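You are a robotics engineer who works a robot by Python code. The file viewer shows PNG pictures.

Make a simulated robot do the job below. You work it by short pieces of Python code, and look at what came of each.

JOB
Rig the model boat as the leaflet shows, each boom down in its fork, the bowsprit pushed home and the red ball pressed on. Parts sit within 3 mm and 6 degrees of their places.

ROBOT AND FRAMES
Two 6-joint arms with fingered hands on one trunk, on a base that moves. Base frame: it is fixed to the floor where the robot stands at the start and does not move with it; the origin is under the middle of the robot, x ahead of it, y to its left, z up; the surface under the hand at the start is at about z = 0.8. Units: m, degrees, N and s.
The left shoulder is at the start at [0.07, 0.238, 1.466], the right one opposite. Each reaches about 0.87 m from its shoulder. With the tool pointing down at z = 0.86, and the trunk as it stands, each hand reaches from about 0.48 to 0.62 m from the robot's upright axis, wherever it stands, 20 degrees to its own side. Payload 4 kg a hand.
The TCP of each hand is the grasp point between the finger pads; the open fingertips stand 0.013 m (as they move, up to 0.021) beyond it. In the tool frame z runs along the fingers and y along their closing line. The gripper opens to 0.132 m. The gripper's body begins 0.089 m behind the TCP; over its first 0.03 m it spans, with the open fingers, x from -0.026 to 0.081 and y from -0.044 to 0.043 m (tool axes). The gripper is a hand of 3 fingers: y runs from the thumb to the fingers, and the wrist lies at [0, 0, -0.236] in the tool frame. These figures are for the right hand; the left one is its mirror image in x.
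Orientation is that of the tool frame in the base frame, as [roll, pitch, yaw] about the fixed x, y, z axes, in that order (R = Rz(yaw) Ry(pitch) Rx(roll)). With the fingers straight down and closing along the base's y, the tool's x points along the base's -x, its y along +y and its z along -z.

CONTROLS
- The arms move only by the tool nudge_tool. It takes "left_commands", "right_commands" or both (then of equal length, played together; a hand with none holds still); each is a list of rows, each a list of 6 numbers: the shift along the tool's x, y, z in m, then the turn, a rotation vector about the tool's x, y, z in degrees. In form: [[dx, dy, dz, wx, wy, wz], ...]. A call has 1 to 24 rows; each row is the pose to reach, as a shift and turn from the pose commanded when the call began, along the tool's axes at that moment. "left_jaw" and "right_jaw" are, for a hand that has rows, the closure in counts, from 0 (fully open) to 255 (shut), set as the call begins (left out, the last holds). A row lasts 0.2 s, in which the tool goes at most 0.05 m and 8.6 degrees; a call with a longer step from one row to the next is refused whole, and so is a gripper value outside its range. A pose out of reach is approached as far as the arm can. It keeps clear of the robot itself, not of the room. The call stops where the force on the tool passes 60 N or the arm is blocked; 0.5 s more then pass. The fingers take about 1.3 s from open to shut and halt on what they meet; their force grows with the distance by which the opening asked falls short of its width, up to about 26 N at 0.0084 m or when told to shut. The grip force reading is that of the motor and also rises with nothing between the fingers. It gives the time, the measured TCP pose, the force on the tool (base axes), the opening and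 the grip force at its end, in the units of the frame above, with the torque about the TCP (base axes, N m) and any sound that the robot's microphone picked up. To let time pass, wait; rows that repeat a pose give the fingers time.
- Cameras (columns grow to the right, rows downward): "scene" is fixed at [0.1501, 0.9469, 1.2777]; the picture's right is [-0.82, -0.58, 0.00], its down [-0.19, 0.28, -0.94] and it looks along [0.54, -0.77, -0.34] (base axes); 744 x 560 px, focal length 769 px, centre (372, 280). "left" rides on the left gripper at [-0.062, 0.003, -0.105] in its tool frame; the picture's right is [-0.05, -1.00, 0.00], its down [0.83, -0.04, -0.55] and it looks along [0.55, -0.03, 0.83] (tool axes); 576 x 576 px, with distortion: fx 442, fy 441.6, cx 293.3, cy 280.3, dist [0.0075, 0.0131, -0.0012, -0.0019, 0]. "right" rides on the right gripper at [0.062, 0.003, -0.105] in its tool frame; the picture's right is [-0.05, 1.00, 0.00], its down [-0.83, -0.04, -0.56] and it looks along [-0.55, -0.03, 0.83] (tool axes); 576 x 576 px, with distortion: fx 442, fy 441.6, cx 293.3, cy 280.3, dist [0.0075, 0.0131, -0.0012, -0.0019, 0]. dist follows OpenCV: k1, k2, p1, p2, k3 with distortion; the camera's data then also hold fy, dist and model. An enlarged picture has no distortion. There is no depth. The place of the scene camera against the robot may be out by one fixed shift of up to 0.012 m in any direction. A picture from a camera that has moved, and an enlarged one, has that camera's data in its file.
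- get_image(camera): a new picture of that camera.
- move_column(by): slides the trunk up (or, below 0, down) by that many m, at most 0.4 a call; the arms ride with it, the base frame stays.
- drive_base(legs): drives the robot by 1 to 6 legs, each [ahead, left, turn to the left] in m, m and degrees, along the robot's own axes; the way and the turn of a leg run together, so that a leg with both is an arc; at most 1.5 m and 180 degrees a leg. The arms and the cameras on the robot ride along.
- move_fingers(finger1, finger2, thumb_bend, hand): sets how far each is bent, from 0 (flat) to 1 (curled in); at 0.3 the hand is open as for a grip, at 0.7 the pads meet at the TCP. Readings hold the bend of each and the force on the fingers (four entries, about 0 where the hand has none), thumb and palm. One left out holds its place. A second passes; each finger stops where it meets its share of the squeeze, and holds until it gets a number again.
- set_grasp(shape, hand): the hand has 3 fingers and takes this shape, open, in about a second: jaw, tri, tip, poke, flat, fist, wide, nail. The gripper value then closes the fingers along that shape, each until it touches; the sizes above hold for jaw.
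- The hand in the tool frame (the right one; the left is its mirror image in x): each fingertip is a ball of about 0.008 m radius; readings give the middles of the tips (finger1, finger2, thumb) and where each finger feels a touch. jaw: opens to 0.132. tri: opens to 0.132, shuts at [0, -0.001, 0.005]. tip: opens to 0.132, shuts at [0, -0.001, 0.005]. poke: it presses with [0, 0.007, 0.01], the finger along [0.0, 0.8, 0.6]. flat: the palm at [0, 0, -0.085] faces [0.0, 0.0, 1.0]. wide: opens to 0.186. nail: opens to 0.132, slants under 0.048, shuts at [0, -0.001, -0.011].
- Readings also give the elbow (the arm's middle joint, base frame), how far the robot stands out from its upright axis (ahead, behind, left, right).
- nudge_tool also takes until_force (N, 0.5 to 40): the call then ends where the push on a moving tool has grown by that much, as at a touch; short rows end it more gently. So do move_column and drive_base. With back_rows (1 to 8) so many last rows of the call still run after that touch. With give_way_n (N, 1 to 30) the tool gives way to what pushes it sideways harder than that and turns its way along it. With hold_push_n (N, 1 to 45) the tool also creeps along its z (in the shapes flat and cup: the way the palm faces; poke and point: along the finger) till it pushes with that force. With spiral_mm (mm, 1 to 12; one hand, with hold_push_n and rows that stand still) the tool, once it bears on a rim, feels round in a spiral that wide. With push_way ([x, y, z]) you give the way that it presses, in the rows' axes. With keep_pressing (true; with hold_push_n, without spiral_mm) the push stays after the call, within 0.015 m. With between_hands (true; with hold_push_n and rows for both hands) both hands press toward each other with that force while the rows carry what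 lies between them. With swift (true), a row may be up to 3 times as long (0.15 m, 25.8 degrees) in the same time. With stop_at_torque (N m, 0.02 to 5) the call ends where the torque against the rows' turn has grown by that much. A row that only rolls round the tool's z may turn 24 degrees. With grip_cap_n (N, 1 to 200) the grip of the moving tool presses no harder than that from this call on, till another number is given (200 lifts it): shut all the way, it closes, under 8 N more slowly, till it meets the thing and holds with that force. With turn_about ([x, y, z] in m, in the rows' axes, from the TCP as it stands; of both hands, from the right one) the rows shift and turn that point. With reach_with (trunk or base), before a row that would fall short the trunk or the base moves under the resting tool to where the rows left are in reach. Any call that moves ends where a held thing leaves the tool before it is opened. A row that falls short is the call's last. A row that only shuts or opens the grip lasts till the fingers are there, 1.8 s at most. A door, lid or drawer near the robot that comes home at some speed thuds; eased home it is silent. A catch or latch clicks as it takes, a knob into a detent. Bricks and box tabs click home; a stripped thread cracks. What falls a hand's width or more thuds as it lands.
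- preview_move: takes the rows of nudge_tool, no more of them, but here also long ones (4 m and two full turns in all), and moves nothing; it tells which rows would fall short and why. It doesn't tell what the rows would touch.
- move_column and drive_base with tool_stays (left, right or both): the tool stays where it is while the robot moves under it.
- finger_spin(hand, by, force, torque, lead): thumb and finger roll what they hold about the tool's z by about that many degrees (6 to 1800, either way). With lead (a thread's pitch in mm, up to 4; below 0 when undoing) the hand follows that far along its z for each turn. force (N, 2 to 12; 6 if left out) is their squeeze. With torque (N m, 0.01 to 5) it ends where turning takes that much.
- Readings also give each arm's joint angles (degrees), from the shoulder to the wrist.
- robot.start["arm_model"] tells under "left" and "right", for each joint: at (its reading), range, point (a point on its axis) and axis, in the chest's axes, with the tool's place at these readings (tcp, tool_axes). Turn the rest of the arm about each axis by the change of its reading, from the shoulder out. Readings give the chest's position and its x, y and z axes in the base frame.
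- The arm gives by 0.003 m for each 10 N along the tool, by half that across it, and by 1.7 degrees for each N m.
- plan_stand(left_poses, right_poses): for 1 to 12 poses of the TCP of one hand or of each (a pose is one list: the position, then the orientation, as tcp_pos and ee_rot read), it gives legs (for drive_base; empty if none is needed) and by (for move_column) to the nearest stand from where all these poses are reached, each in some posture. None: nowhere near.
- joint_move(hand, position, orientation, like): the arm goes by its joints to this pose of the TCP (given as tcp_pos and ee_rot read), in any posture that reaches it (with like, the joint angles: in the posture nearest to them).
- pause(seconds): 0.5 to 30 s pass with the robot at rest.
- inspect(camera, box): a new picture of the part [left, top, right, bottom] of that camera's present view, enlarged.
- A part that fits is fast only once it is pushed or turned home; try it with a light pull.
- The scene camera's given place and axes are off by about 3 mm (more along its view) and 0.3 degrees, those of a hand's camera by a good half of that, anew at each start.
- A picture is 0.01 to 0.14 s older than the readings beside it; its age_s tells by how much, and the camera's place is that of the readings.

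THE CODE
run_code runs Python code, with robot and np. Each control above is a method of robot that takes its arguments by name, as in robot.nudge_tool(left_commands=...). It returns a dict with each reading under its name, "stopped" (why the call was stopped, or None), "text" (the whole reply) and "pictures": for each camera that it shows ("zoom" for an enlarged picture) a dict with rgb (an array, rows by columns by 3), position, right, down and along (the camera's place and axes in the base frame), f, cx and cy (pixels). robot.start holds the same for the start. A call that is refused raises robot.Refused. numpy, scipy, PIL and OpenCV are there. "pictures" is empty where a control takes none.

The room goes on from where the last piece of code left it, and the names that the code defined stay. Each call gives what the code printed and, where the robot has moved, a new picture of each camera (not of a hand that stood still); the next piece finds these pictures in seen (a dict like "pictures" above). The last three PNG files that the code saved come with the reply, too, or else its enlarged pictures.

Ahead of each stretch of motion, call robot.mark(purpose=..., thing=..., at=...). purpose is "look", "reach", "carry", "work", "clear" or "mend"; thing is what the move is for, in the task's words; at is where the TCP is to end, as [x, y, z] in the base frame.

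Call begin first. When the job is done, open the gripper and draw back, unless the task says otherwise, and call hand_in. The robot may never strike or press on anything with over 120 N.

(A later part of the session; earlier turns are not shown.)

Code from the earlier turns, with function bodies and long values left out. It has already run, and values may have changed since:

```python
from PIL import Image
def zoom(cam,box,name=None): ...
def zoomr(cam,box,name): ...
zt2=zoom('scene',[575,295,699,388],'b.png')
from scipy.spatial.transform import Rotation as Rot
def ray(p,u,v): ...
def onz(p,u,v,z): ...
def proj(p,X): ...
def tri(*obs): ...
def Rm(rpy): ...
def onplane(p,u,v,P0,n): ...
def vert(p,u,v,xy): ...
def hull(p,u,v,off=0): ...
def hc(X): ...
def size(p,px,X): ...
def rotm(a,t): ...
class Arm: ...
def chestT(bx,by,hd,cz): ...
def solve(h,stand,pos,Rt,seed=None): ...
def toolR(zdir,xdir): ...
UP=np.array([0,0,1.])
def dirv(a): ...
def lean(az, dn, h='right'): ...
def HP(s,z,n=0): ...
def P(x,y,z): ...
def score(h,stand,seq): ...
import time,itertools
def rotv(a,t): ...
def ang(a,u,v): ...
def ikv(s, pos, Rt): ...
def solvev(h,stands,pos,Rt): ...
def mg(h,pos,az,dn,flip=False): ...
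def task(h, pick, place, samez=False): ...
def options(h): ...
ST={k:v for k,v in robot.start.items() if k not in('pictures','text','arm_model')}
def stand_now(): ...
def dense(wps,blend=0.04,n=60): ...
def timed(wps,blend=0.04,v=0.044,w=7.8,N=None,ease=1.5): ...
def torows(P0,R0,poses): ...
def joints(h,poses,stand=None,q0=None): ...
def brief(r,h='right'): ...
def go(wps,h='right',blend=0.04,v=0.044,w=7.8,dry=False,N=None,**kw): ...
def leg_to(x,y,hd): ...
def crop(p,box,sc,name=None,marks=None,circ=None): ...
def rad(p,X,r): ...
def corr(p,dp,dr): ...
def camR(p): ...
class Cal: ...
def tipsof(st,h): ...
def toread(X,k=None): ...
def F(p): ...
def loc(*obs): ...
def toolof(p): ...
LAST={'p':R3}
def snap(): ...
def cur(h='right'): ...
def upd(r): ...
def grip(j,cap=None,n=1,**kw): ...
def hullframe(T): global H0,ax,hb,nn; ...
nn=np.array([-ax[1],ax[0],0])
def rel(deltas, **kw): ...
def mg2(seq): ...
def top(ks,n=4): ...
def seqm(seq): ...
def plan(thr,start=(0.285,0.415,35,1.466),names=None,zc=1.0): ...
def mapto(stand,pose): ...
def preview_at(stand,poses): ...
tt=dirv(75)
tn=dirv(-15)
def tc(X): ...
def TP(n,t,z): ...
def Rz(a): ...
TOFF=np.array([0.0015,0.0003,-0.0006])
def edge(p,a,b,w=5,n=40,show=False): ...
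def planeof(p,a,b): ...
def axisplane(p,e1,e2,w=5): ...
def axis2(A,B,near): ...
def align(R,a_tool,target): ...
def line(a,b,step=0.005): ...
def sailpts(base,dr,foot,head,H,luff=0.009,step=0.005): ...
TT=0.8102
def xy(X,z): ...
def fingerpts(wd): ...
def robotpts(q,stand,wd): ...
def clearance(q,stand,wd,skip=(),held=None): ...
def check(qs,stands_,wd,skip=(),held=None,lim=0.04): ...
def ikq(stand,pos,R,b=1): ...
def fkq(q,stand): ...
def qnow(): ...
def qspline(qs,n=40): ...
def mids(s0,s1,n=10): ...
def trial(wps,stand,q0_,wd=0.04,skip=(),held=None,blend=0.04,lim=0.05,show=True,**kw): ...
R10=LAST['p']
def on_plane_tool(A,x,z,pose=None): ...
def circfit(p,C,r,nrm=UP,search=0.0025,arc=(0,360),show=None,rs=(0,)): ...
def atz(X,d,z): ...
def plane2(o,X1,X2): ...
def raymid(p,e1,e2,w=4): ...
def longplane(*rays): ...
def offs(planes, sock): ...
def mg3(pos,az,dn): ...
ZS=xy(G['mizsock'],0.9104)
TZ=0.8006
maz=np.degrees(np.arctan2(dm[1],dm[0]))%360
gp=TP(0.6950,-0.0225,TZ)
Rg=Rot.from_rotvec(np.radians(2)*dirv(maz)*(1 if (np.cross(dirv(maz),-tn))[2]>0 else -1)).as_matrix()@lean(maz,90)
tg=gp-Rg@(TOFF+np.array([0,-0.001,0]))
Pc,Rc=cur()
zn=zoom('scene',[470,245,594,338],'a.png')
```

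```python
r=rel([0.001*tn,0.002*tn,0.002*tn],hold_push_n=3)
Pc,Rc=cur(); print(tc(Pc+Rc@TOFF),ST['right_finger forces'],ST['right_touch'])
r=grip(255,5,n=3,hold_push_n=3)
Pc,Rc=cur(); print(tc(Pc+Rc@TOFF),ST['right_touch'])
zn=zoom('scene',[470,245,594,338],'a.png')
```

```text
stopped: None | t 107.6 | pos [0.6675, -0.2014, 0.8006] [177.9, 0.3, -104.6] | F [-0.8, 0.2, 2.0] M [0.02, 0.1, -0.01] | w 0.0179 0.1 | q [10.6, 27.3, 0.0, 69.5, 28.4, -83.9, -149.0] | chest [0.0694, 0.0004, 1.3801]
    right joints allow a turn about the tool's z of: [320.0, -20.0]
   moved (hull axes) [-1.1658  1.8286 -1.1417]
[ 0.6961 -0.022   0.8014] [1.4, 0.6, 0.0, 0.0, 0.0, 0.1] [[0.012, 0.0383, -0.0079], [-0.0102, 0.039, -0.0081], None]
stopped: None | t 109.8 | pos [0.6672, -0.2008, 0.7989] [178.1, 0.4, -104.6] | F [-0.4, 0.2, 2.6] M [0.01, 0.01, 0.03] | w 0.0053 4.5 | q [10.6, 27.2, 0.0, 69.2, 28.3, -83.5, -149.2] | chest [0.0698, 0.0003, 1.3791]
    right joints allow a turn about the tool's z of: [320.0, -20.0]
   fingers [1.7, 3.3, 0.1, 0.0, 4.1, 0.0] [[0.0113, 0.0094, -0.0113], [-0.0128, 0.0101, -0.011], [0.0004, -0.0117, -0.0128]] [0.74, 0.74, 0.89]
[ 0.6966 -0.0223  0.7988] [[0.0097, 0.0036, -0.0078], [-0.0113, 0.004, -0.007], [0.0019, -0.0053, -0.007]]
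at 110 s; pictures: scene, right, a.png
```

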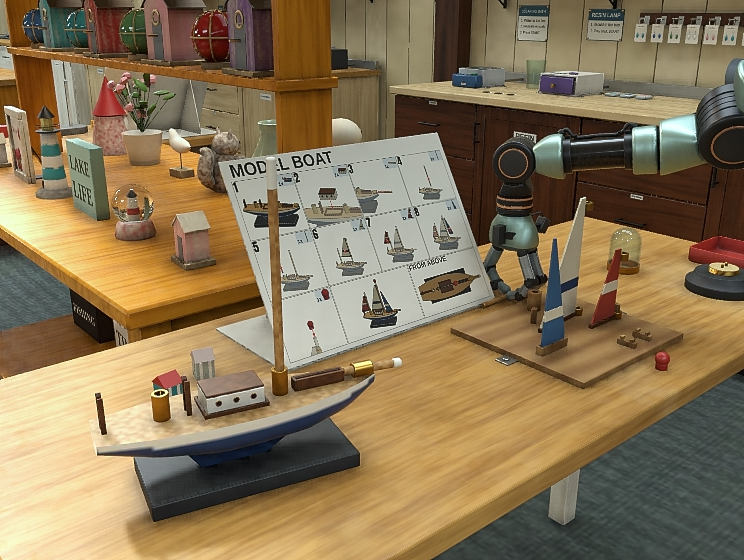

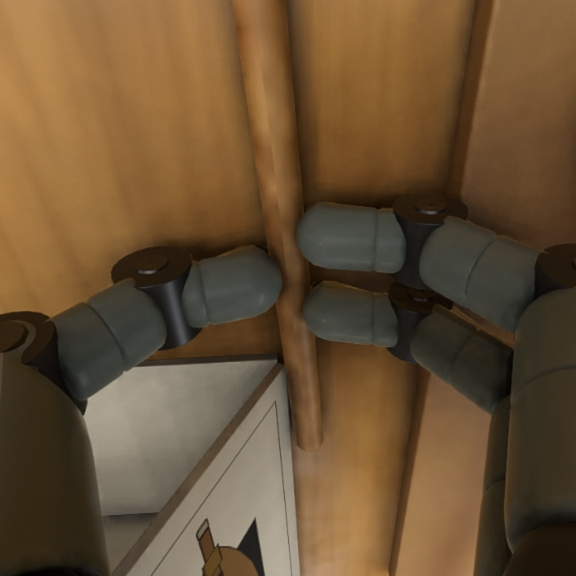

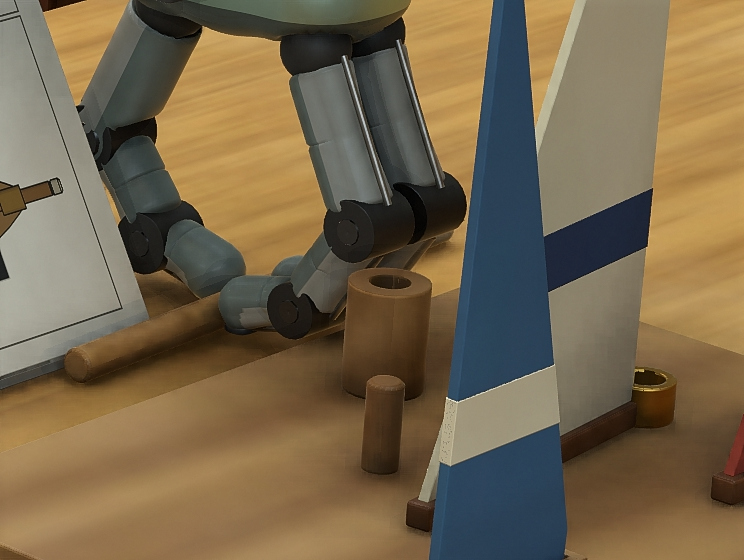

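```python
r=rel([UP*0.003,UP*0.009,UP*0.016]); print(ST['right_finger forces'],ST['right_fingertips'],ST['right_touch'])
Pc,Rc=cur(); R22=LAST['p']
zn=zoom('scene',[465,240,589,333],'a.png')
```

```text
stopped: None | t 110.8 | pos [0.6671, -0.2007, 0.8129] [178.1, 0.4, -104.7] | F [-0.1, -0.6, 0.4] M [-0.01, 0.0, -0.02] | w 0.0048 5.3 | q [9.9, 28.2, 0.0, 72.5, 29.1, -85.9, -147.8] | chest [0.0702, 0.0001, 1.3791]
    right joints allow a turn about the tool's z of: [320.0, -20.0]
   moved (hull axes) [-0.7463 -0.2723 14.6083]
[0.9, 2.2, 0.0, 0.0, 3.4, 0.0] [[0.0113, 0.0094, -0.0113], [-0.0121, 0.0089, -0.0111], [0.0, -0.0119, -0.0129]] [[0.0112, 0.0031, -0.0068], [-0.0123, 0.0033, -0.0057], [-0.0013, -0.0056, -0.0058]]
at 111 s; pictures: scene, right, a.png
```

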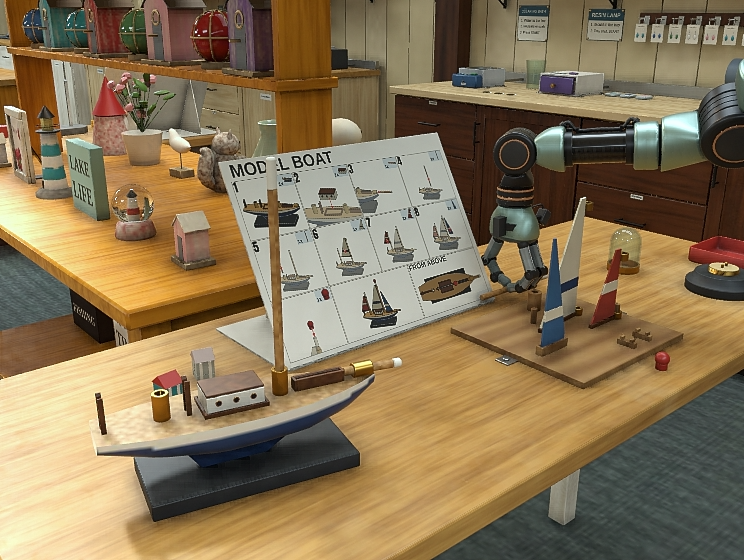

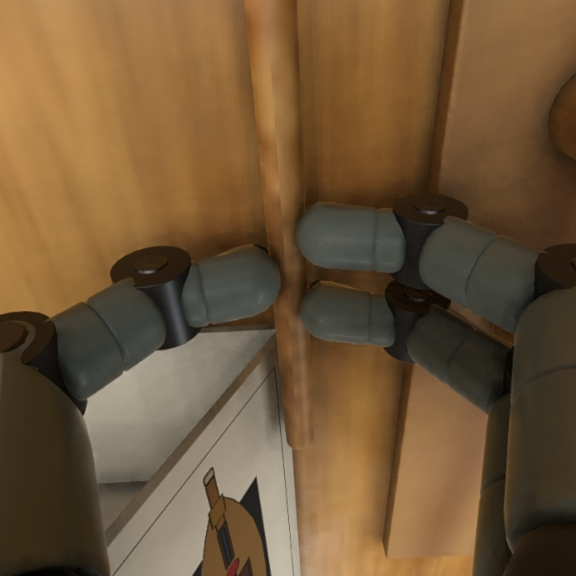

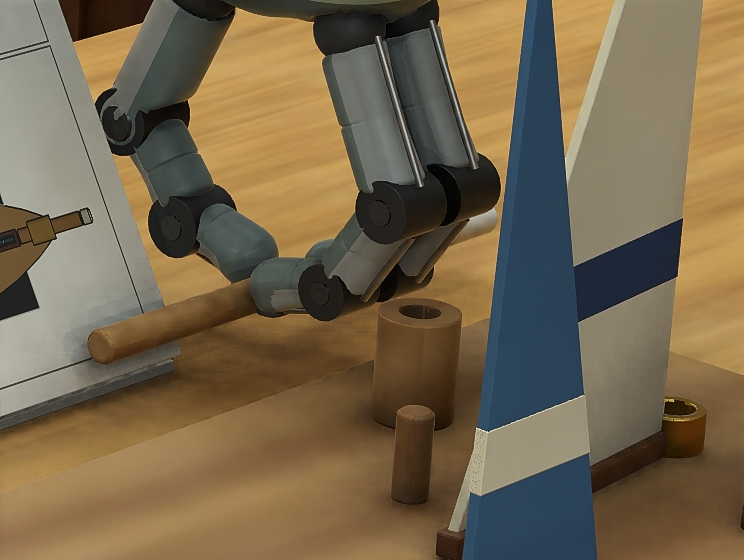

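```python
A=axisplane(R22,((245,5),(288,440)),((297,5),(313,440)),w=4)
B=axisplane(zn,((108,327),(245,281)),((112,361),(250,314)),w=4)
Xm,dm=axis2(A,B,Pc); dm*=np.sign(dm@Rc[:,0])
o_,r_=ray(F(zn),100,346); t_=np.linalg.lstsq(np.stack([dm,-r_],1),o_-Xm,rcond=None)[0]; Eb=Xm+dm*t_[0]
mE=Rc.T@(Eb-Pc); mD=Rc.T@dm; print(mE,mD,Rc.T@(Xm-Pc))
heldZ=np.array([(*(mE+mD*s),0.005) for s in np.arange(0,0.171,0.005)])
bases=np.array([(bx,by,hd) for bx in np.arange(0.1,0.29,0.02) for by in np.arange(0.1,0.34,0.02) for hd in range(15,46,5) if bx*tn[0]+by*tn[1]<0.2])
czs=np.array([1.38]); stands=np.array([(*b,c) for b in bases for c in czs]); cache={}
for a in (98,104):
    sc=seqm([(HP(-0.0843,1.02),a,0),(HP(-0.0843,0.955),a,0),(HP(-0.0843,0.97)-0.05*dirv(a),a,0)])
    for j in np.argsort(-sc)[:3]:
        q,m=ikq(stands[j],HP(-0.0843,0.957),lean(a,0)); print(a,stands[j],sc[j].round(0),q.round(0),{k:round(v*1000) for k,v in clearance(q,stands[j],0.06).items() if v<0.06})
```

```text
edge 0.63 (np.float64(0.0), np.float64(2.0))
edge 0.54 (np.float64(4.0), np.float64(4.0))
edge 0.79 (np.float64(-1.5), np.float64(-1.25))
edge 0.82 (np.float64(1.0), np.float64(1.0))
[-0.0698 -0.0025 -0.0044] [ 1.      0.0058 -0.0064] [-0.     -0.0021 -0.0049]
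98 [ 0.16  0.32 40.    1.38] 38.0 [  6.  21.  63. 119. -69. -20.] {'main': 26, 'hull': 26, 'fittings': 33}
98 [ 0.16  0.26 45.    1.38] 37.0 [  7.  20.  62. 120. -64. -21.] {'main': 26, 'hull': 26, 'fittings': 33}
98 [ 0.18  0.32 40.    1.38] 37.0 [  3.  20.  68. 119. -67. -20.] {'main': 26, 'hull': 26, 'fittings': 33}
104 [ 0.18  0.32 40.    1.38] 38.0 [  8.  20.  61. 117. -75. -20.] {'main': 30, 'hull': 31, 'fittings': 31}
104 [ 0.18  0.28 45.    1.38] 37.0 [  6.  22.  63. 120. -71. -21.] {'main': 30, 'hull': 31, 'fittings': 31}
104 [ 0.2   0.28 45.    1.38] 37.0 [  2.  21.  68. 120. -68. -20.] {'main': 30, 'hull': 31, 'fittings': 31}
at 111 s; pictures: none, as the robot has not moved
```

```python
SC=(0.17,0.24,29,1.379)
Pc,Rc=cur(); S_=stand_now(); q0=qnow()
W1=[(Pc+UP*0.05,Rc),(Pc+UP*0.125-0.02*tn+0.02*tt,Rc)]
ps1,J=trial([cur()]+W1,S_,q0,wd=0.06,held=heldZ,blend=0.02,v=0.02)
q1=J[-1,:6]; check([q1]*10,mids(S_,SC),0.06,(),heldZ,0.08)
Rz_=align(lean(102,0),mD,UP); tgt=ZS+UP*0.018-Rz_@mE
q3,m=ikq(SC,tgt,Rz_); print(q3,m,ikq(SC,tgt-UP*0.046,Rz_))
p1=fkq(q1,SC); print(p1[0])
Rmid=fkq((q1+q3)/2,SC)[1]
W2=[p1,(P(0.735,0.2,1.0),Rmid),(P(0.76,0.41,1.04),Rz_),(tgt+UP*0.025+0.01*nn,Rz_),(tgt,Rz_)]
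ps2,J2=trial(W2,SC,q1,wd=0.06,held=heldZ,blend=[0.08,0.05,0.015],v=0.035,w=7)
```

```text
8 rows; min margin 10.1 max j2 35.0 max dq [1. 1. 4. 2. 3. 2.]
[[   9.   28.   75.   29.  -87. -147.   25.]
 [   8.   30.   78.   31.  -90. -145.   25.]
 [   8.   31.   82.   32.  -93. -144.   22.]
 [   7.   33.   89.   35.  -98. -140.   17.]
 [   8.   34.   93.   36. -101. -138.   14.]
 [   8.   35.   97.   37. -105. -135.   10.]]
  clearance mm: {'table': (2, 0), 'leaflet': (6, 0), 'holders': (11, 0), 'whiterings': (39, 7), 'white': (45, 7)}
  clearance mm: {'leaflet': (32, 9), 'whiterings': (39, 0), 'white': (45, 0)}
[ 25.7756   1.4704  50.1519  94.904  -74.3524 -14.6608] 24.470407647370877 (array([ 33.4387,   1.312 ,  28.1724,  98.442 , -76.0196, -29.3744]), np.float64(13.172429716026897))
[0.7605 0.0982 0.9377]
29 rows; min margin 6.5 max j2 37.0 max dq [2. 4. 4. 5. 4. 6.]
[[   9.   35.   96.   38. -106. -134.    9.]
 [  15.   36.   86.   59. -108. -107.    7.]
 [  16.   36.   79.   83. -100.  -74.   15.]
 [  20.   29.   70.   92.  -97.  -48.   18.]
 [  24.   18.   59.  101.  -87.  -18.   28.]
 [  26.    1.   50.   95.  -74.  -15.   24.]]
  clearance mm: {'fittings': (11, 28), 'main': (28, 25), 'leaflet': (34, 0), 'hull': (40, 28)}
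at 111 s; pictures: none, as the robot has not moved
```

```python
robot.mark(purpose='carry',thing='mizzen mast',at=(tgt-UP*0.046).tolist())
W1=[(Pc+UP*0.05-0.003*tn,Rc),(Pc+UP*0.125-0.022*tn+0.02*tt,Rc)]
r=go(W1,blend=0.02,v=0.016); print(ST['right_finger forces'],ST['right_fingertips'],ST['right_touch'])
R23=LAST['p']; edge(R23,(245,5),(288,440),w=5,show=True); edge(R23,(297,5),(313,440),w=5,show=True)
im=Image.new('RGB',(600,576)); im.paste(crop(R22,(150,0,450,576),1),(0,0)); im.paste(crop(R23,(150,0,450,576),1),(300,0)); im.save('a.png')
```

```text
stopped: None | t 113.2 | pos [0.6502, -0.1767, 0.9373] [178.1, 0.4, -104.7] | F [0.8, -0.5, 0.2] M [-0.01, -0.01, 0.01] | w 0.0048 4.9 | q [8.3, 35.0, 0.0, 96.4, 37.3, -104.7, -135.4] | chest [0.0699, 0.0005, 1.3799]
    right joints allow a turn about the tool's z of: [300.0, -30.0]
[1.1, 2.4, 0.0, 0.0, 3.6, 0.1] [[0.0113, 0.0094, -0.0113], [-0.0121, 0.0089, -0.0111], [0.0, -0.0119, -0.0129]] [[0.0134, 0.0029, -0.0073], [-0.0111, 0.0026, -0.0063], [-0.0014, -0.0065, -0.0066]]
edge 0.62 (np.float64(-1.0), np.float64(2.75))
edge 0.72 (np.float64(-1.0), np.float64(0.25))
at 113 s; pictures: scene, right, a.png
```

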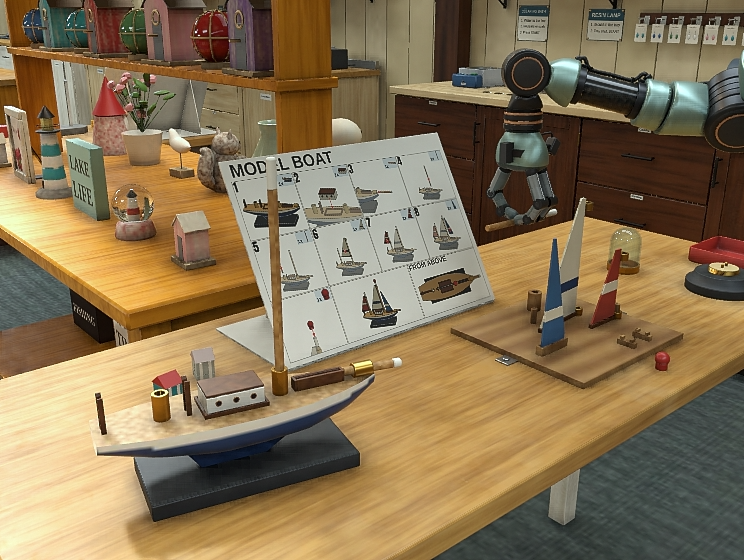

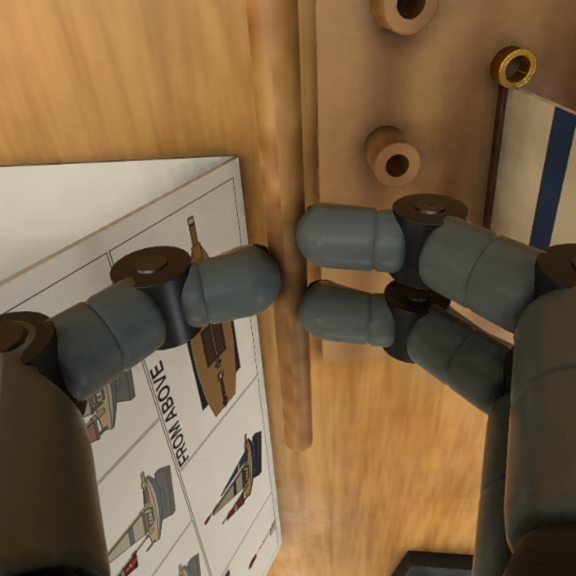

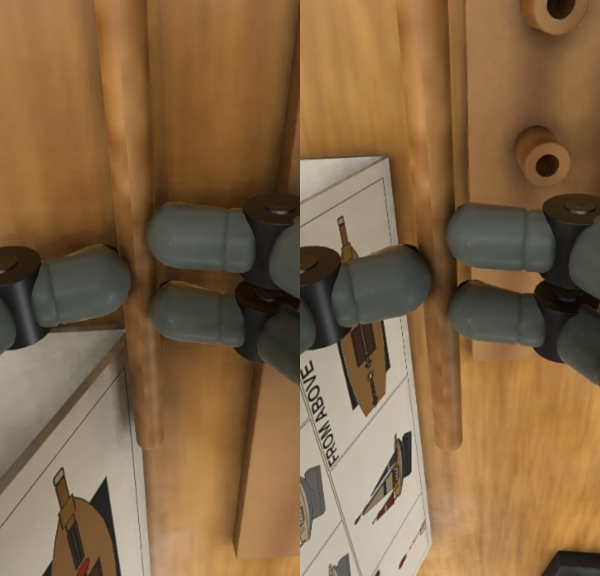

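```python
STAND=4
r=upd(robot.drive_base(legs=[leg_to(*SC[:3])])); print(r['stopped'],ST['robot x, y, heading'],ST['right_finger forces'],ST['right_touch'])
time.sleep(0.8); snap(); Pc,Rc=cur(); print(Pc); S_=stand_now(); q1=qnow()
W2=[(P(0.735,0.2,1.0),Rmid),(P(0.76,0.41,1.04),Rz_),(tgt+UP*0.025+0.01*nn,Rz_),(tgt,Rz_)]
ps2,J2=trial([cur()]+W2,S_,q1,wd=0.06,held=heldZ,blend=[0.08,0.05,0.015],v=0.035,w=7)
print(robot.preview_move(right_commands=torows(*cur(),ps2[1::2]+[(tgt-UP*0.047,Rz_)]))['text'].split('\n')[0])
```

```text
None [0.1628, 0.2374, 29.0] [0.9, 2.5, 0.0, 0.0, 3.6, 0.0] [[0.0133, 0.0027, -0.0077], [-0.0106, 0.0031, -0.0064], [-0.0017, -0.006, -0.0066]]
[0.7548 0.0968 0.9382]
29 rows; min margin 6.3 max j2 37.0 max dq [2. 4. 5. 5. 4. 6.]
[[   9.   34.   95.   38. -106. -134.    9.]
 [  16.   36.   85.   59. -108. -107.    7.]
 [  17.   36.   77.   81. -101.  -74.   14.]
 [  22.   28.   68.   91.  -97.  -48.   18.]
 [  26.   18.   56.  100.  -88.  -19.   27.]
 [  28.    2.   47.   95.  -75.  -16.   25.]]
  clearance mm: {'fittings': (11, 28), 'main': (28, 25), 'leaflet': (38, 0), 'hull': (40, 28)}
every row is in reach
at 116 s; pictures: scene, right, left
```

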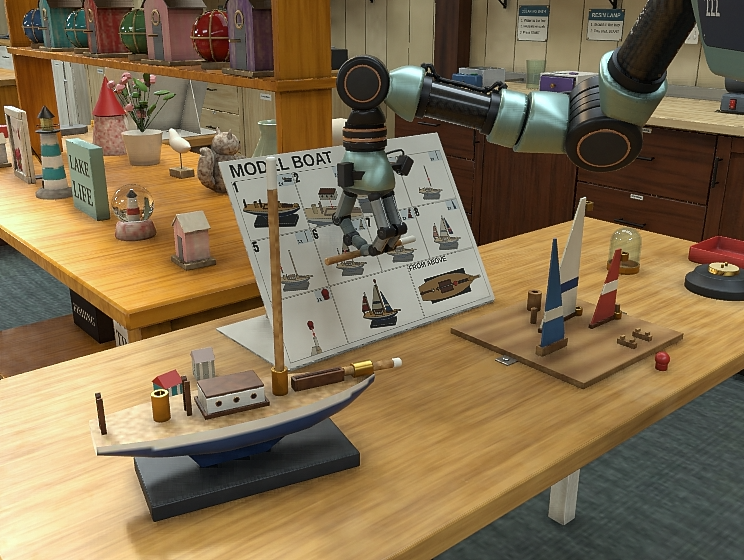

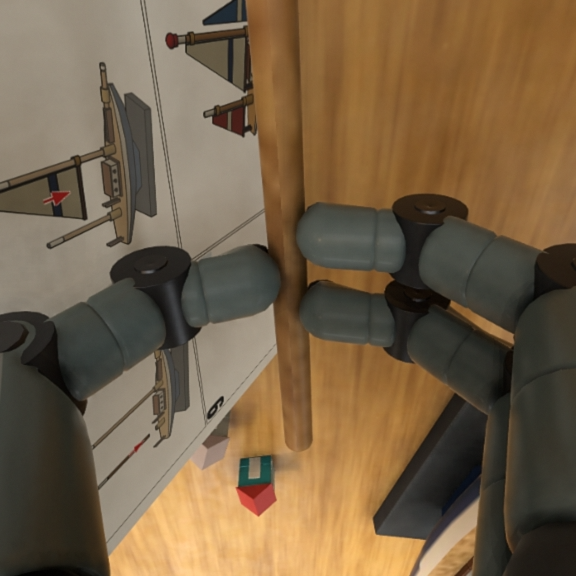

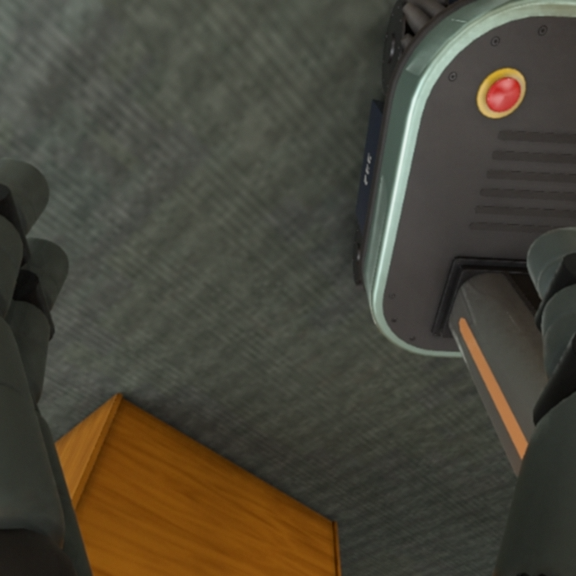

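```python
r=go(W2,blend=[0.08,0.05,0.015],v=0.035,w=7); print(ST['right_finger forces'],ST['right_touch'])
Pc,Rc=cur(); print(Pc+Rc@mE-ZS); R24=LAST['p']
za=zoom('right',[230,380,370,520],'a.png'); zb_=zoom('scene',[100,335,224,428],'b.png'); zt_=zoom('scene',[90,205,214,298],'c.png')
```

```text
stopped: None | t 122.9 | pos [0.7145, 0.5098, 0.9948] [154.4, -89.3, 127.7] | F [0.1, 0.4, -0.7] M [-0.01, -0.02, 0.03] | w 0.0047 4.6 | q [27.9, 1.9, 0.0, 46.7, 95.4, -74.8, -16.2] | chest [0.1651, 0.2401, 1.3792]
    right joints allow a turn about the tool's z of: [180.0, -150.0]
[0.8, 2.4, 0.1, 0.1, 3.7, 0.0] [[0.0132, 0.0021, -0.0056], [-0.0094, 0.0036, -0.0064], [-0.0029, -0.0062, -0.0059]]
[ 0.0003 -0.0017  0.0127]
at 123 s; pictures: scene, right, a.png, b.png, c.png
```

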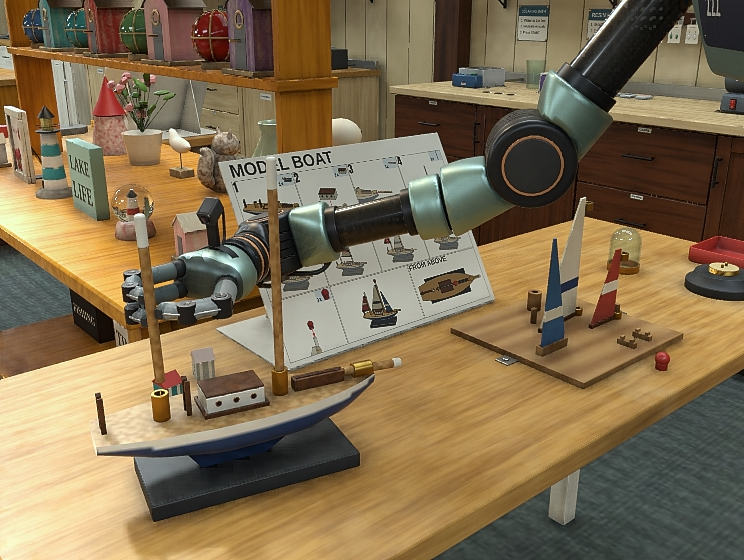

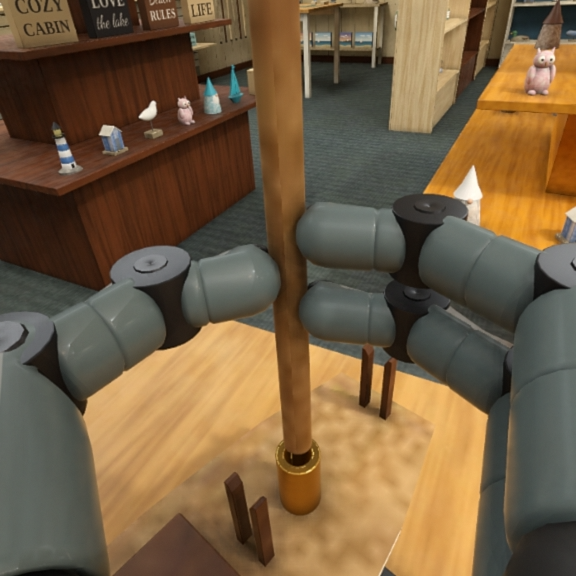

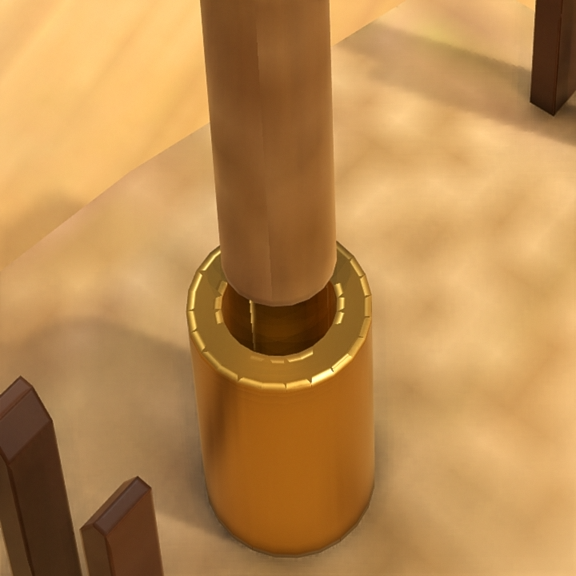

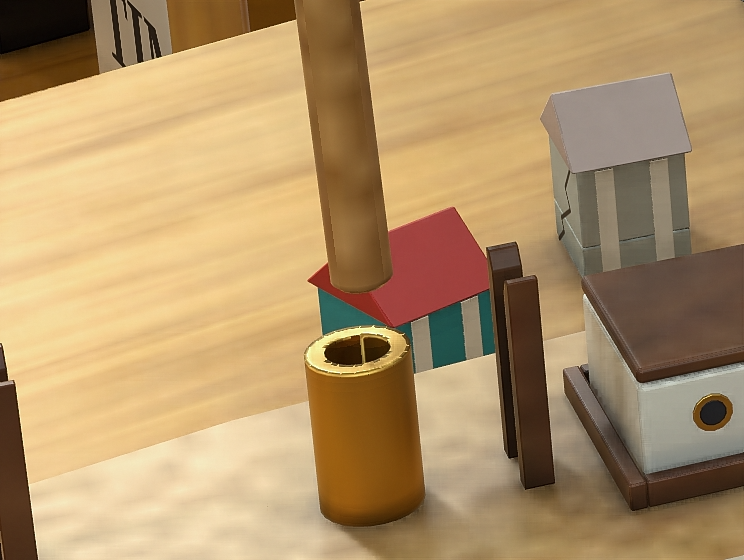

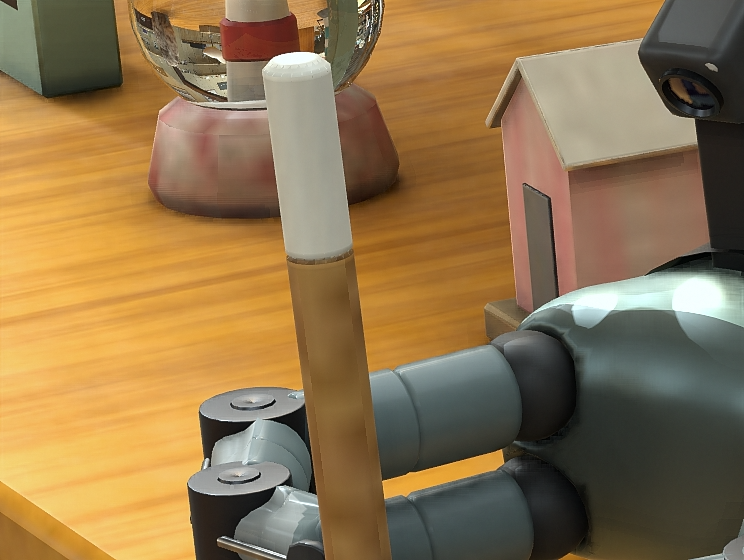

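```python
zu=zoom('right',[210,0,350,140])
u1=circfit(za,ZS,0.0084,arc=(150,390),rs=(-.0002,0,.0002),search=0.003,show='a.png'); u2z=circfit(zb_,ZS,0.0053,rs=(-.0002,0,.0002),show='b.png')
Sx,e=tri((F(za),*u1),(F(zb_),*u2z)); print('socket',Sx,e,ZS)
A=longplane(raymid(za,((201,10),(219,240)),((330,10),(336,240))),raymid(zu,((156,10),(212,500)),((362,10),(381,500)),w=10))
B=longplane(raymid(zb_,((296,5),(326,250)),((360,5),(387,240))),raymid(zt_,((288,270),(301,385)),((355,265),(368,380))))
Xm,dm=axis2(A,B,Sx); dm*=np.sign(dm[2])
o_,r_=ray(F(zb_),361,278); t_=np.linalg.lstsq(np.stack([dm,-r_],1),o_-Xm,rcond=None)[0]; Eb=Xm+dm*t_[0]
print('foot - socket',Eb-Sx,dm); mE=Rc.T@(Eb-Pc); mD=Rc.T@dm; print(mE,mD)
```

```text
circ 3.8 [283.9 304.9] -0.0002
circ 7.78 [357.6 349.2] 0
socket [0.7139 0.5057 0.9096] [0.0003, 0.0003] [0.7133 0.5065 0.9104]
foot - socket [ 0.     -0.0019  0.0123] [-0.0009  0.0294  0.9996]
[-0.071  -0.0024 -0.0055] [0.9998 0.0109 0.0175]
at 123 s; pictures: a.png, b.png
```

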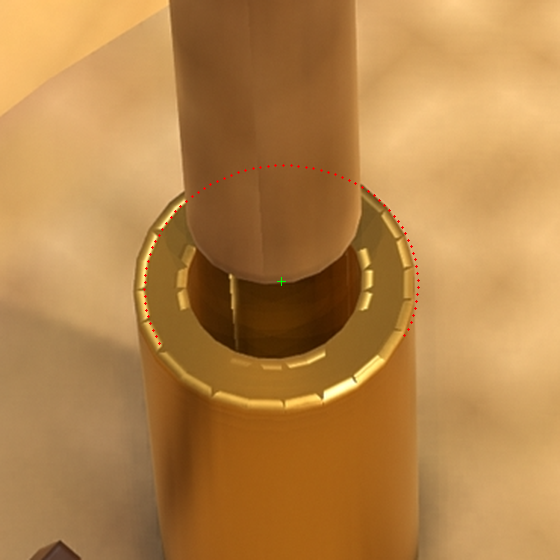

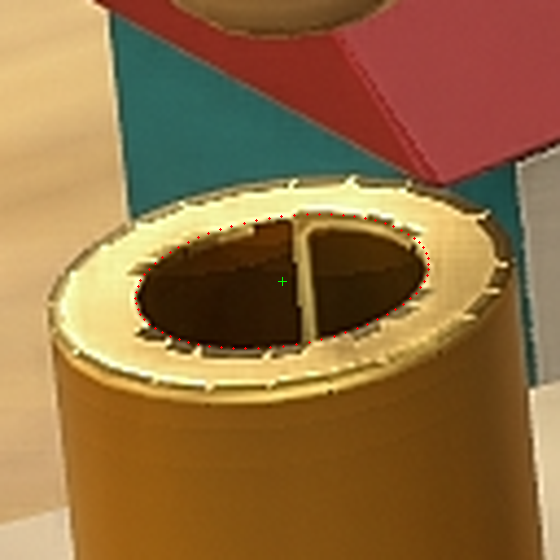

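```python
u1=circfit(za,ZS,0.0053,arc=(-15,195),rs=(-.0001,0,.0001),search=0.003,show='a.png')
Sx,e=tri((F(za),*u1),(F(zb_),*u2z)); print('socket',Sx,e,'foot',Eb-Sx)
Rn=align(Rc,mD,UP); Pn=Sx+UP*0.0035-Rn@mE
r=go([(Pn,Rn)],v=0.006); print(ST['right_finger forces'])
Pc,Rc=cur(); print(Pc+Rc@mE-Sx,Rc@mD)
za=zoom('right',[230,380,370,520],'b.png'); zb_=zoom('scene',[100,335,224,428],'c.png')
```

```text
circ 5.83 [279.4 302.9] 0
socket [0.7135 0.5059 0.9098] [0.0005, 0.0005] foot [ 0.0004 -0.002   0.0122]
stopped: None | t 123.8 | pos [0.7146, 0.511, 0.9879] [29.1, -88.8, -106.7] | F [-0.2, 0.5, -0.2] M [0.03, 0.03, 0.02] | w 0.0047 4.4 | q [29.9, 1.8, 0.0, 40.7, 98.1, -75.8, -21.1] | chest [0.1652, 0.2403, 1.3792]
    right joints allow a turn about the tool's z of: [190.0, -150.0]
[0.9, 2.4, 0.0, 0.0, 3.7, 0.0]
[0.     0.0013 0.0058] [-0.0008 -0.0007  1.    ]
at 124 s; pictures: scene, right, a.png, b.png, c.png
```

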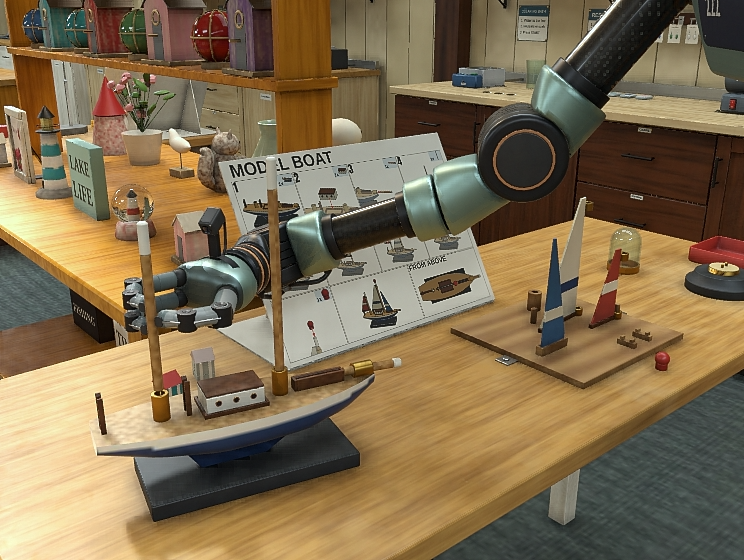

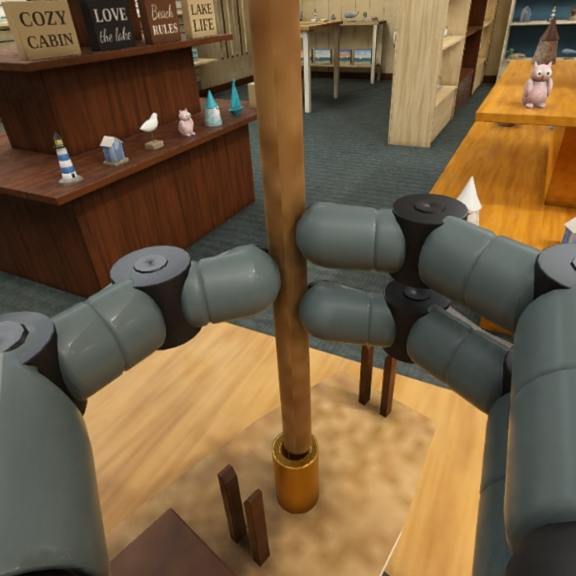

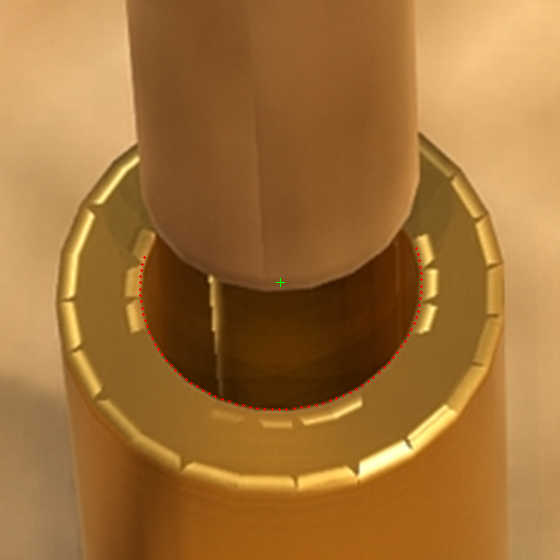

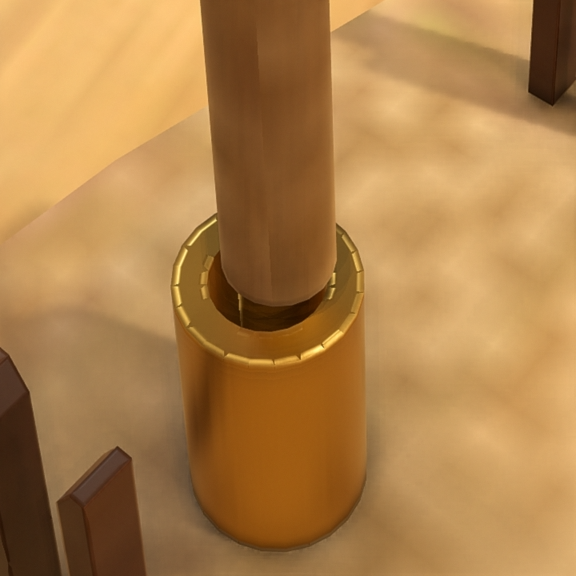

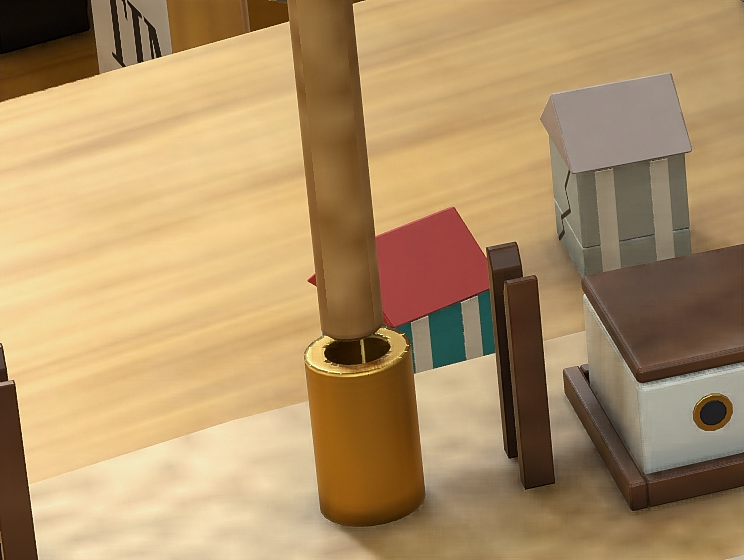

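```python
def mizoff(za,zb_):
    u1=circfit(za,Sx,0.0053,arc=(-15,195),rs=(0,),search=0.003)
    A=axisplane(za,((201,10),(219,240)),((330,10),(336,240)),w=4)
    B=axisplane(zb_,((290,5),(320,310)),((354,5),(381,300)),w=9)
    o=offs([A,B],[(za,*u1),(zb_,*u2z)]); print('offset mm',o*1000); return np.array([*o,0])
o=mizoff(za,zb_)
```

```text
circ 4.8 [267.7 277.4] 0
edge 0.86 (np.float64(0.0), np.float64(-0.25))
edge 0.87 (np.float64(0.5), np.float64(0.0))
edge 0.9 (np.float64(2.25), np.float64(0.75))
edge 0.91 (np.float64(1.25), np.float64(-0.25))
offset mm [ 1.1797 -0.3408]
at 124 s; pictures: none, as the robot has not moved
```

```python
r=rel([-o*0.7-UP*0.0006,-o-UP*0.0016])
za=zoom('right',[230,380,370,520],'a.png'); zb_=zoom('scene',[100,335,224,428],'b.png')
o=mizoff(za,zb_)
```

```text
stopped: None | t 124.6 | pos [0.713, 0.5111, 0.9843] [30.8, -88.9, -108.8] | F [-0.1, 0.1, -0.5] M [0.01, -0.03, 0.01] | w 0.0047 4.6 | q [29.9, 1.7, 0.0, 40.3, 98.0, -75.7, -21.5] | chest [0.1651, 0.2402, 1.3792]
    right joints allow a turn about the tool's z of: [190.0, -150.0]
   moved (hull axes) [ 0.4989 -1.2825 -3.1853]
circ 3.77 [285.  268.2] 0
edge 0.87 (np.float64(0.0), np.float64(-0.25))
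edge 0.88 (np.float64(0.5), np.float64(-0.25))
edge 0.83 (np.float64(-1.0), np.float64(-2.5))
edge 0.9 (np.float64(-1.75), np.float64(-4.0))
offset mm [-0.5766  0.3113]
at 125 s; pictures: scene, a.png, b.png
```

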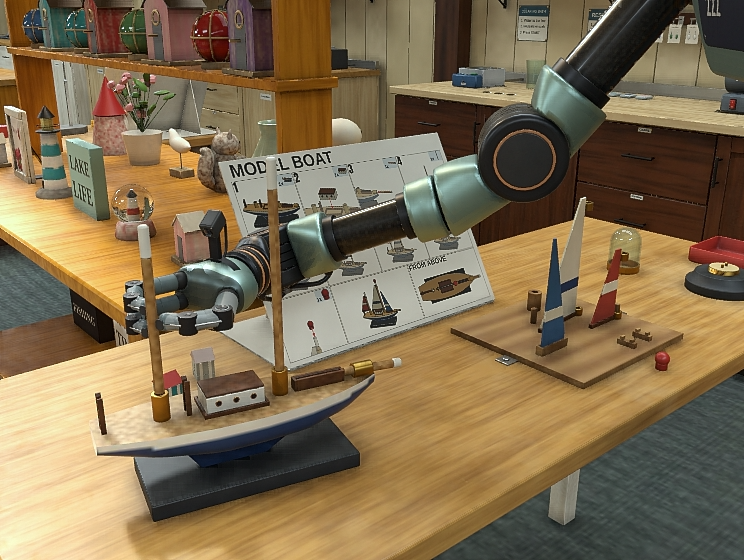

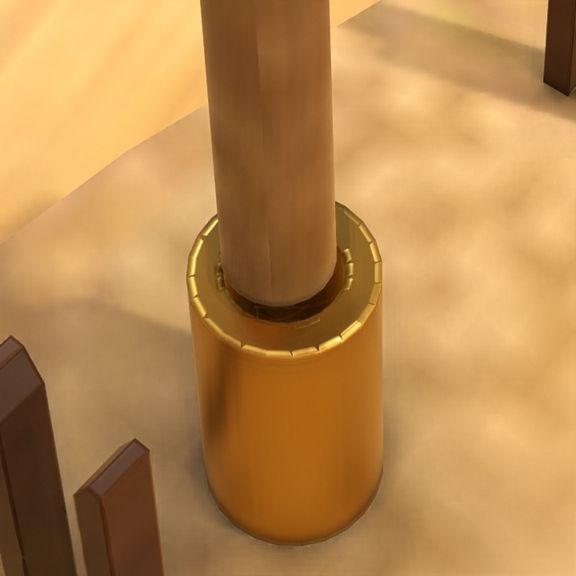

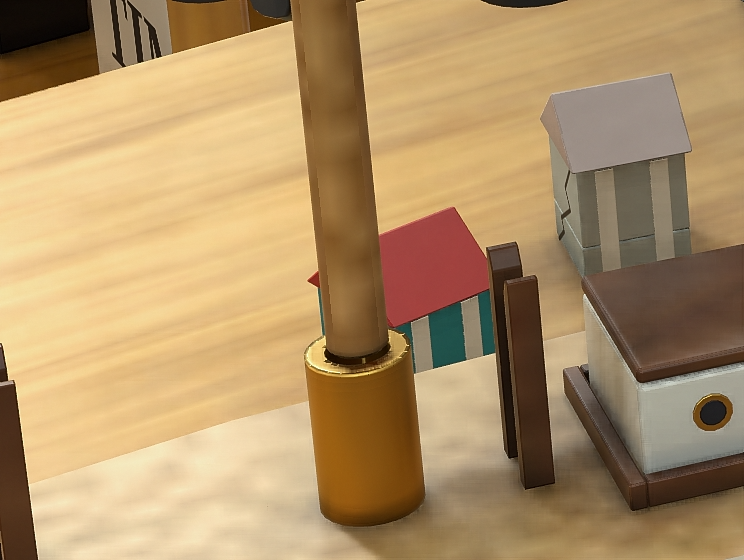

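```python
c=-o*0.55
r=rel([c-UP*z for z in (0.0005,0.002,0.004,0.007,0.011,0.016,0.021,0.025,0.028,0.030,0.0315)],until_force=2.5)
Pc,Rc=cur(); print(Pc+Rc@mE-Sx,ST['right_finger forces'],ST['right_touch'])
zb_=zoom('scene',[100,335,224,428],'a.png'); zt_=zoom('scene',[90,235,214,328],'b.png')
```

```text
stopped: None | t 127.3 | pos [0.713, 0.5098, 0.954] [31.5, -88.9, -109.5] | F [-0.3, -0.1, 1.3] M [-0.02, -0.01, 0.02] | w 0.0047 5.1 | q [39.6, 1.6, 0.0, 16.5, 101.0, -78.1, -35.8] | chest [0.165, 0.2402, 1.3792]
    right joints allow a turn about the tool's z of: [210.0, -130.0]
   moved (hull axes) [  0.309    0.2734 -28.577 ]
[-0.0013  0.0011 -0.026 ] [1.0, 2.3, 0.0, 0.1, 3.3, 0.0] [[0.0155, 0.0038, -0.0036], [-0.0096, 0.0034, -0.0048], [-0.0015, -0.0065, -0.0034]]
at 127 s; pictures: scene, right, a.png, b.png
```

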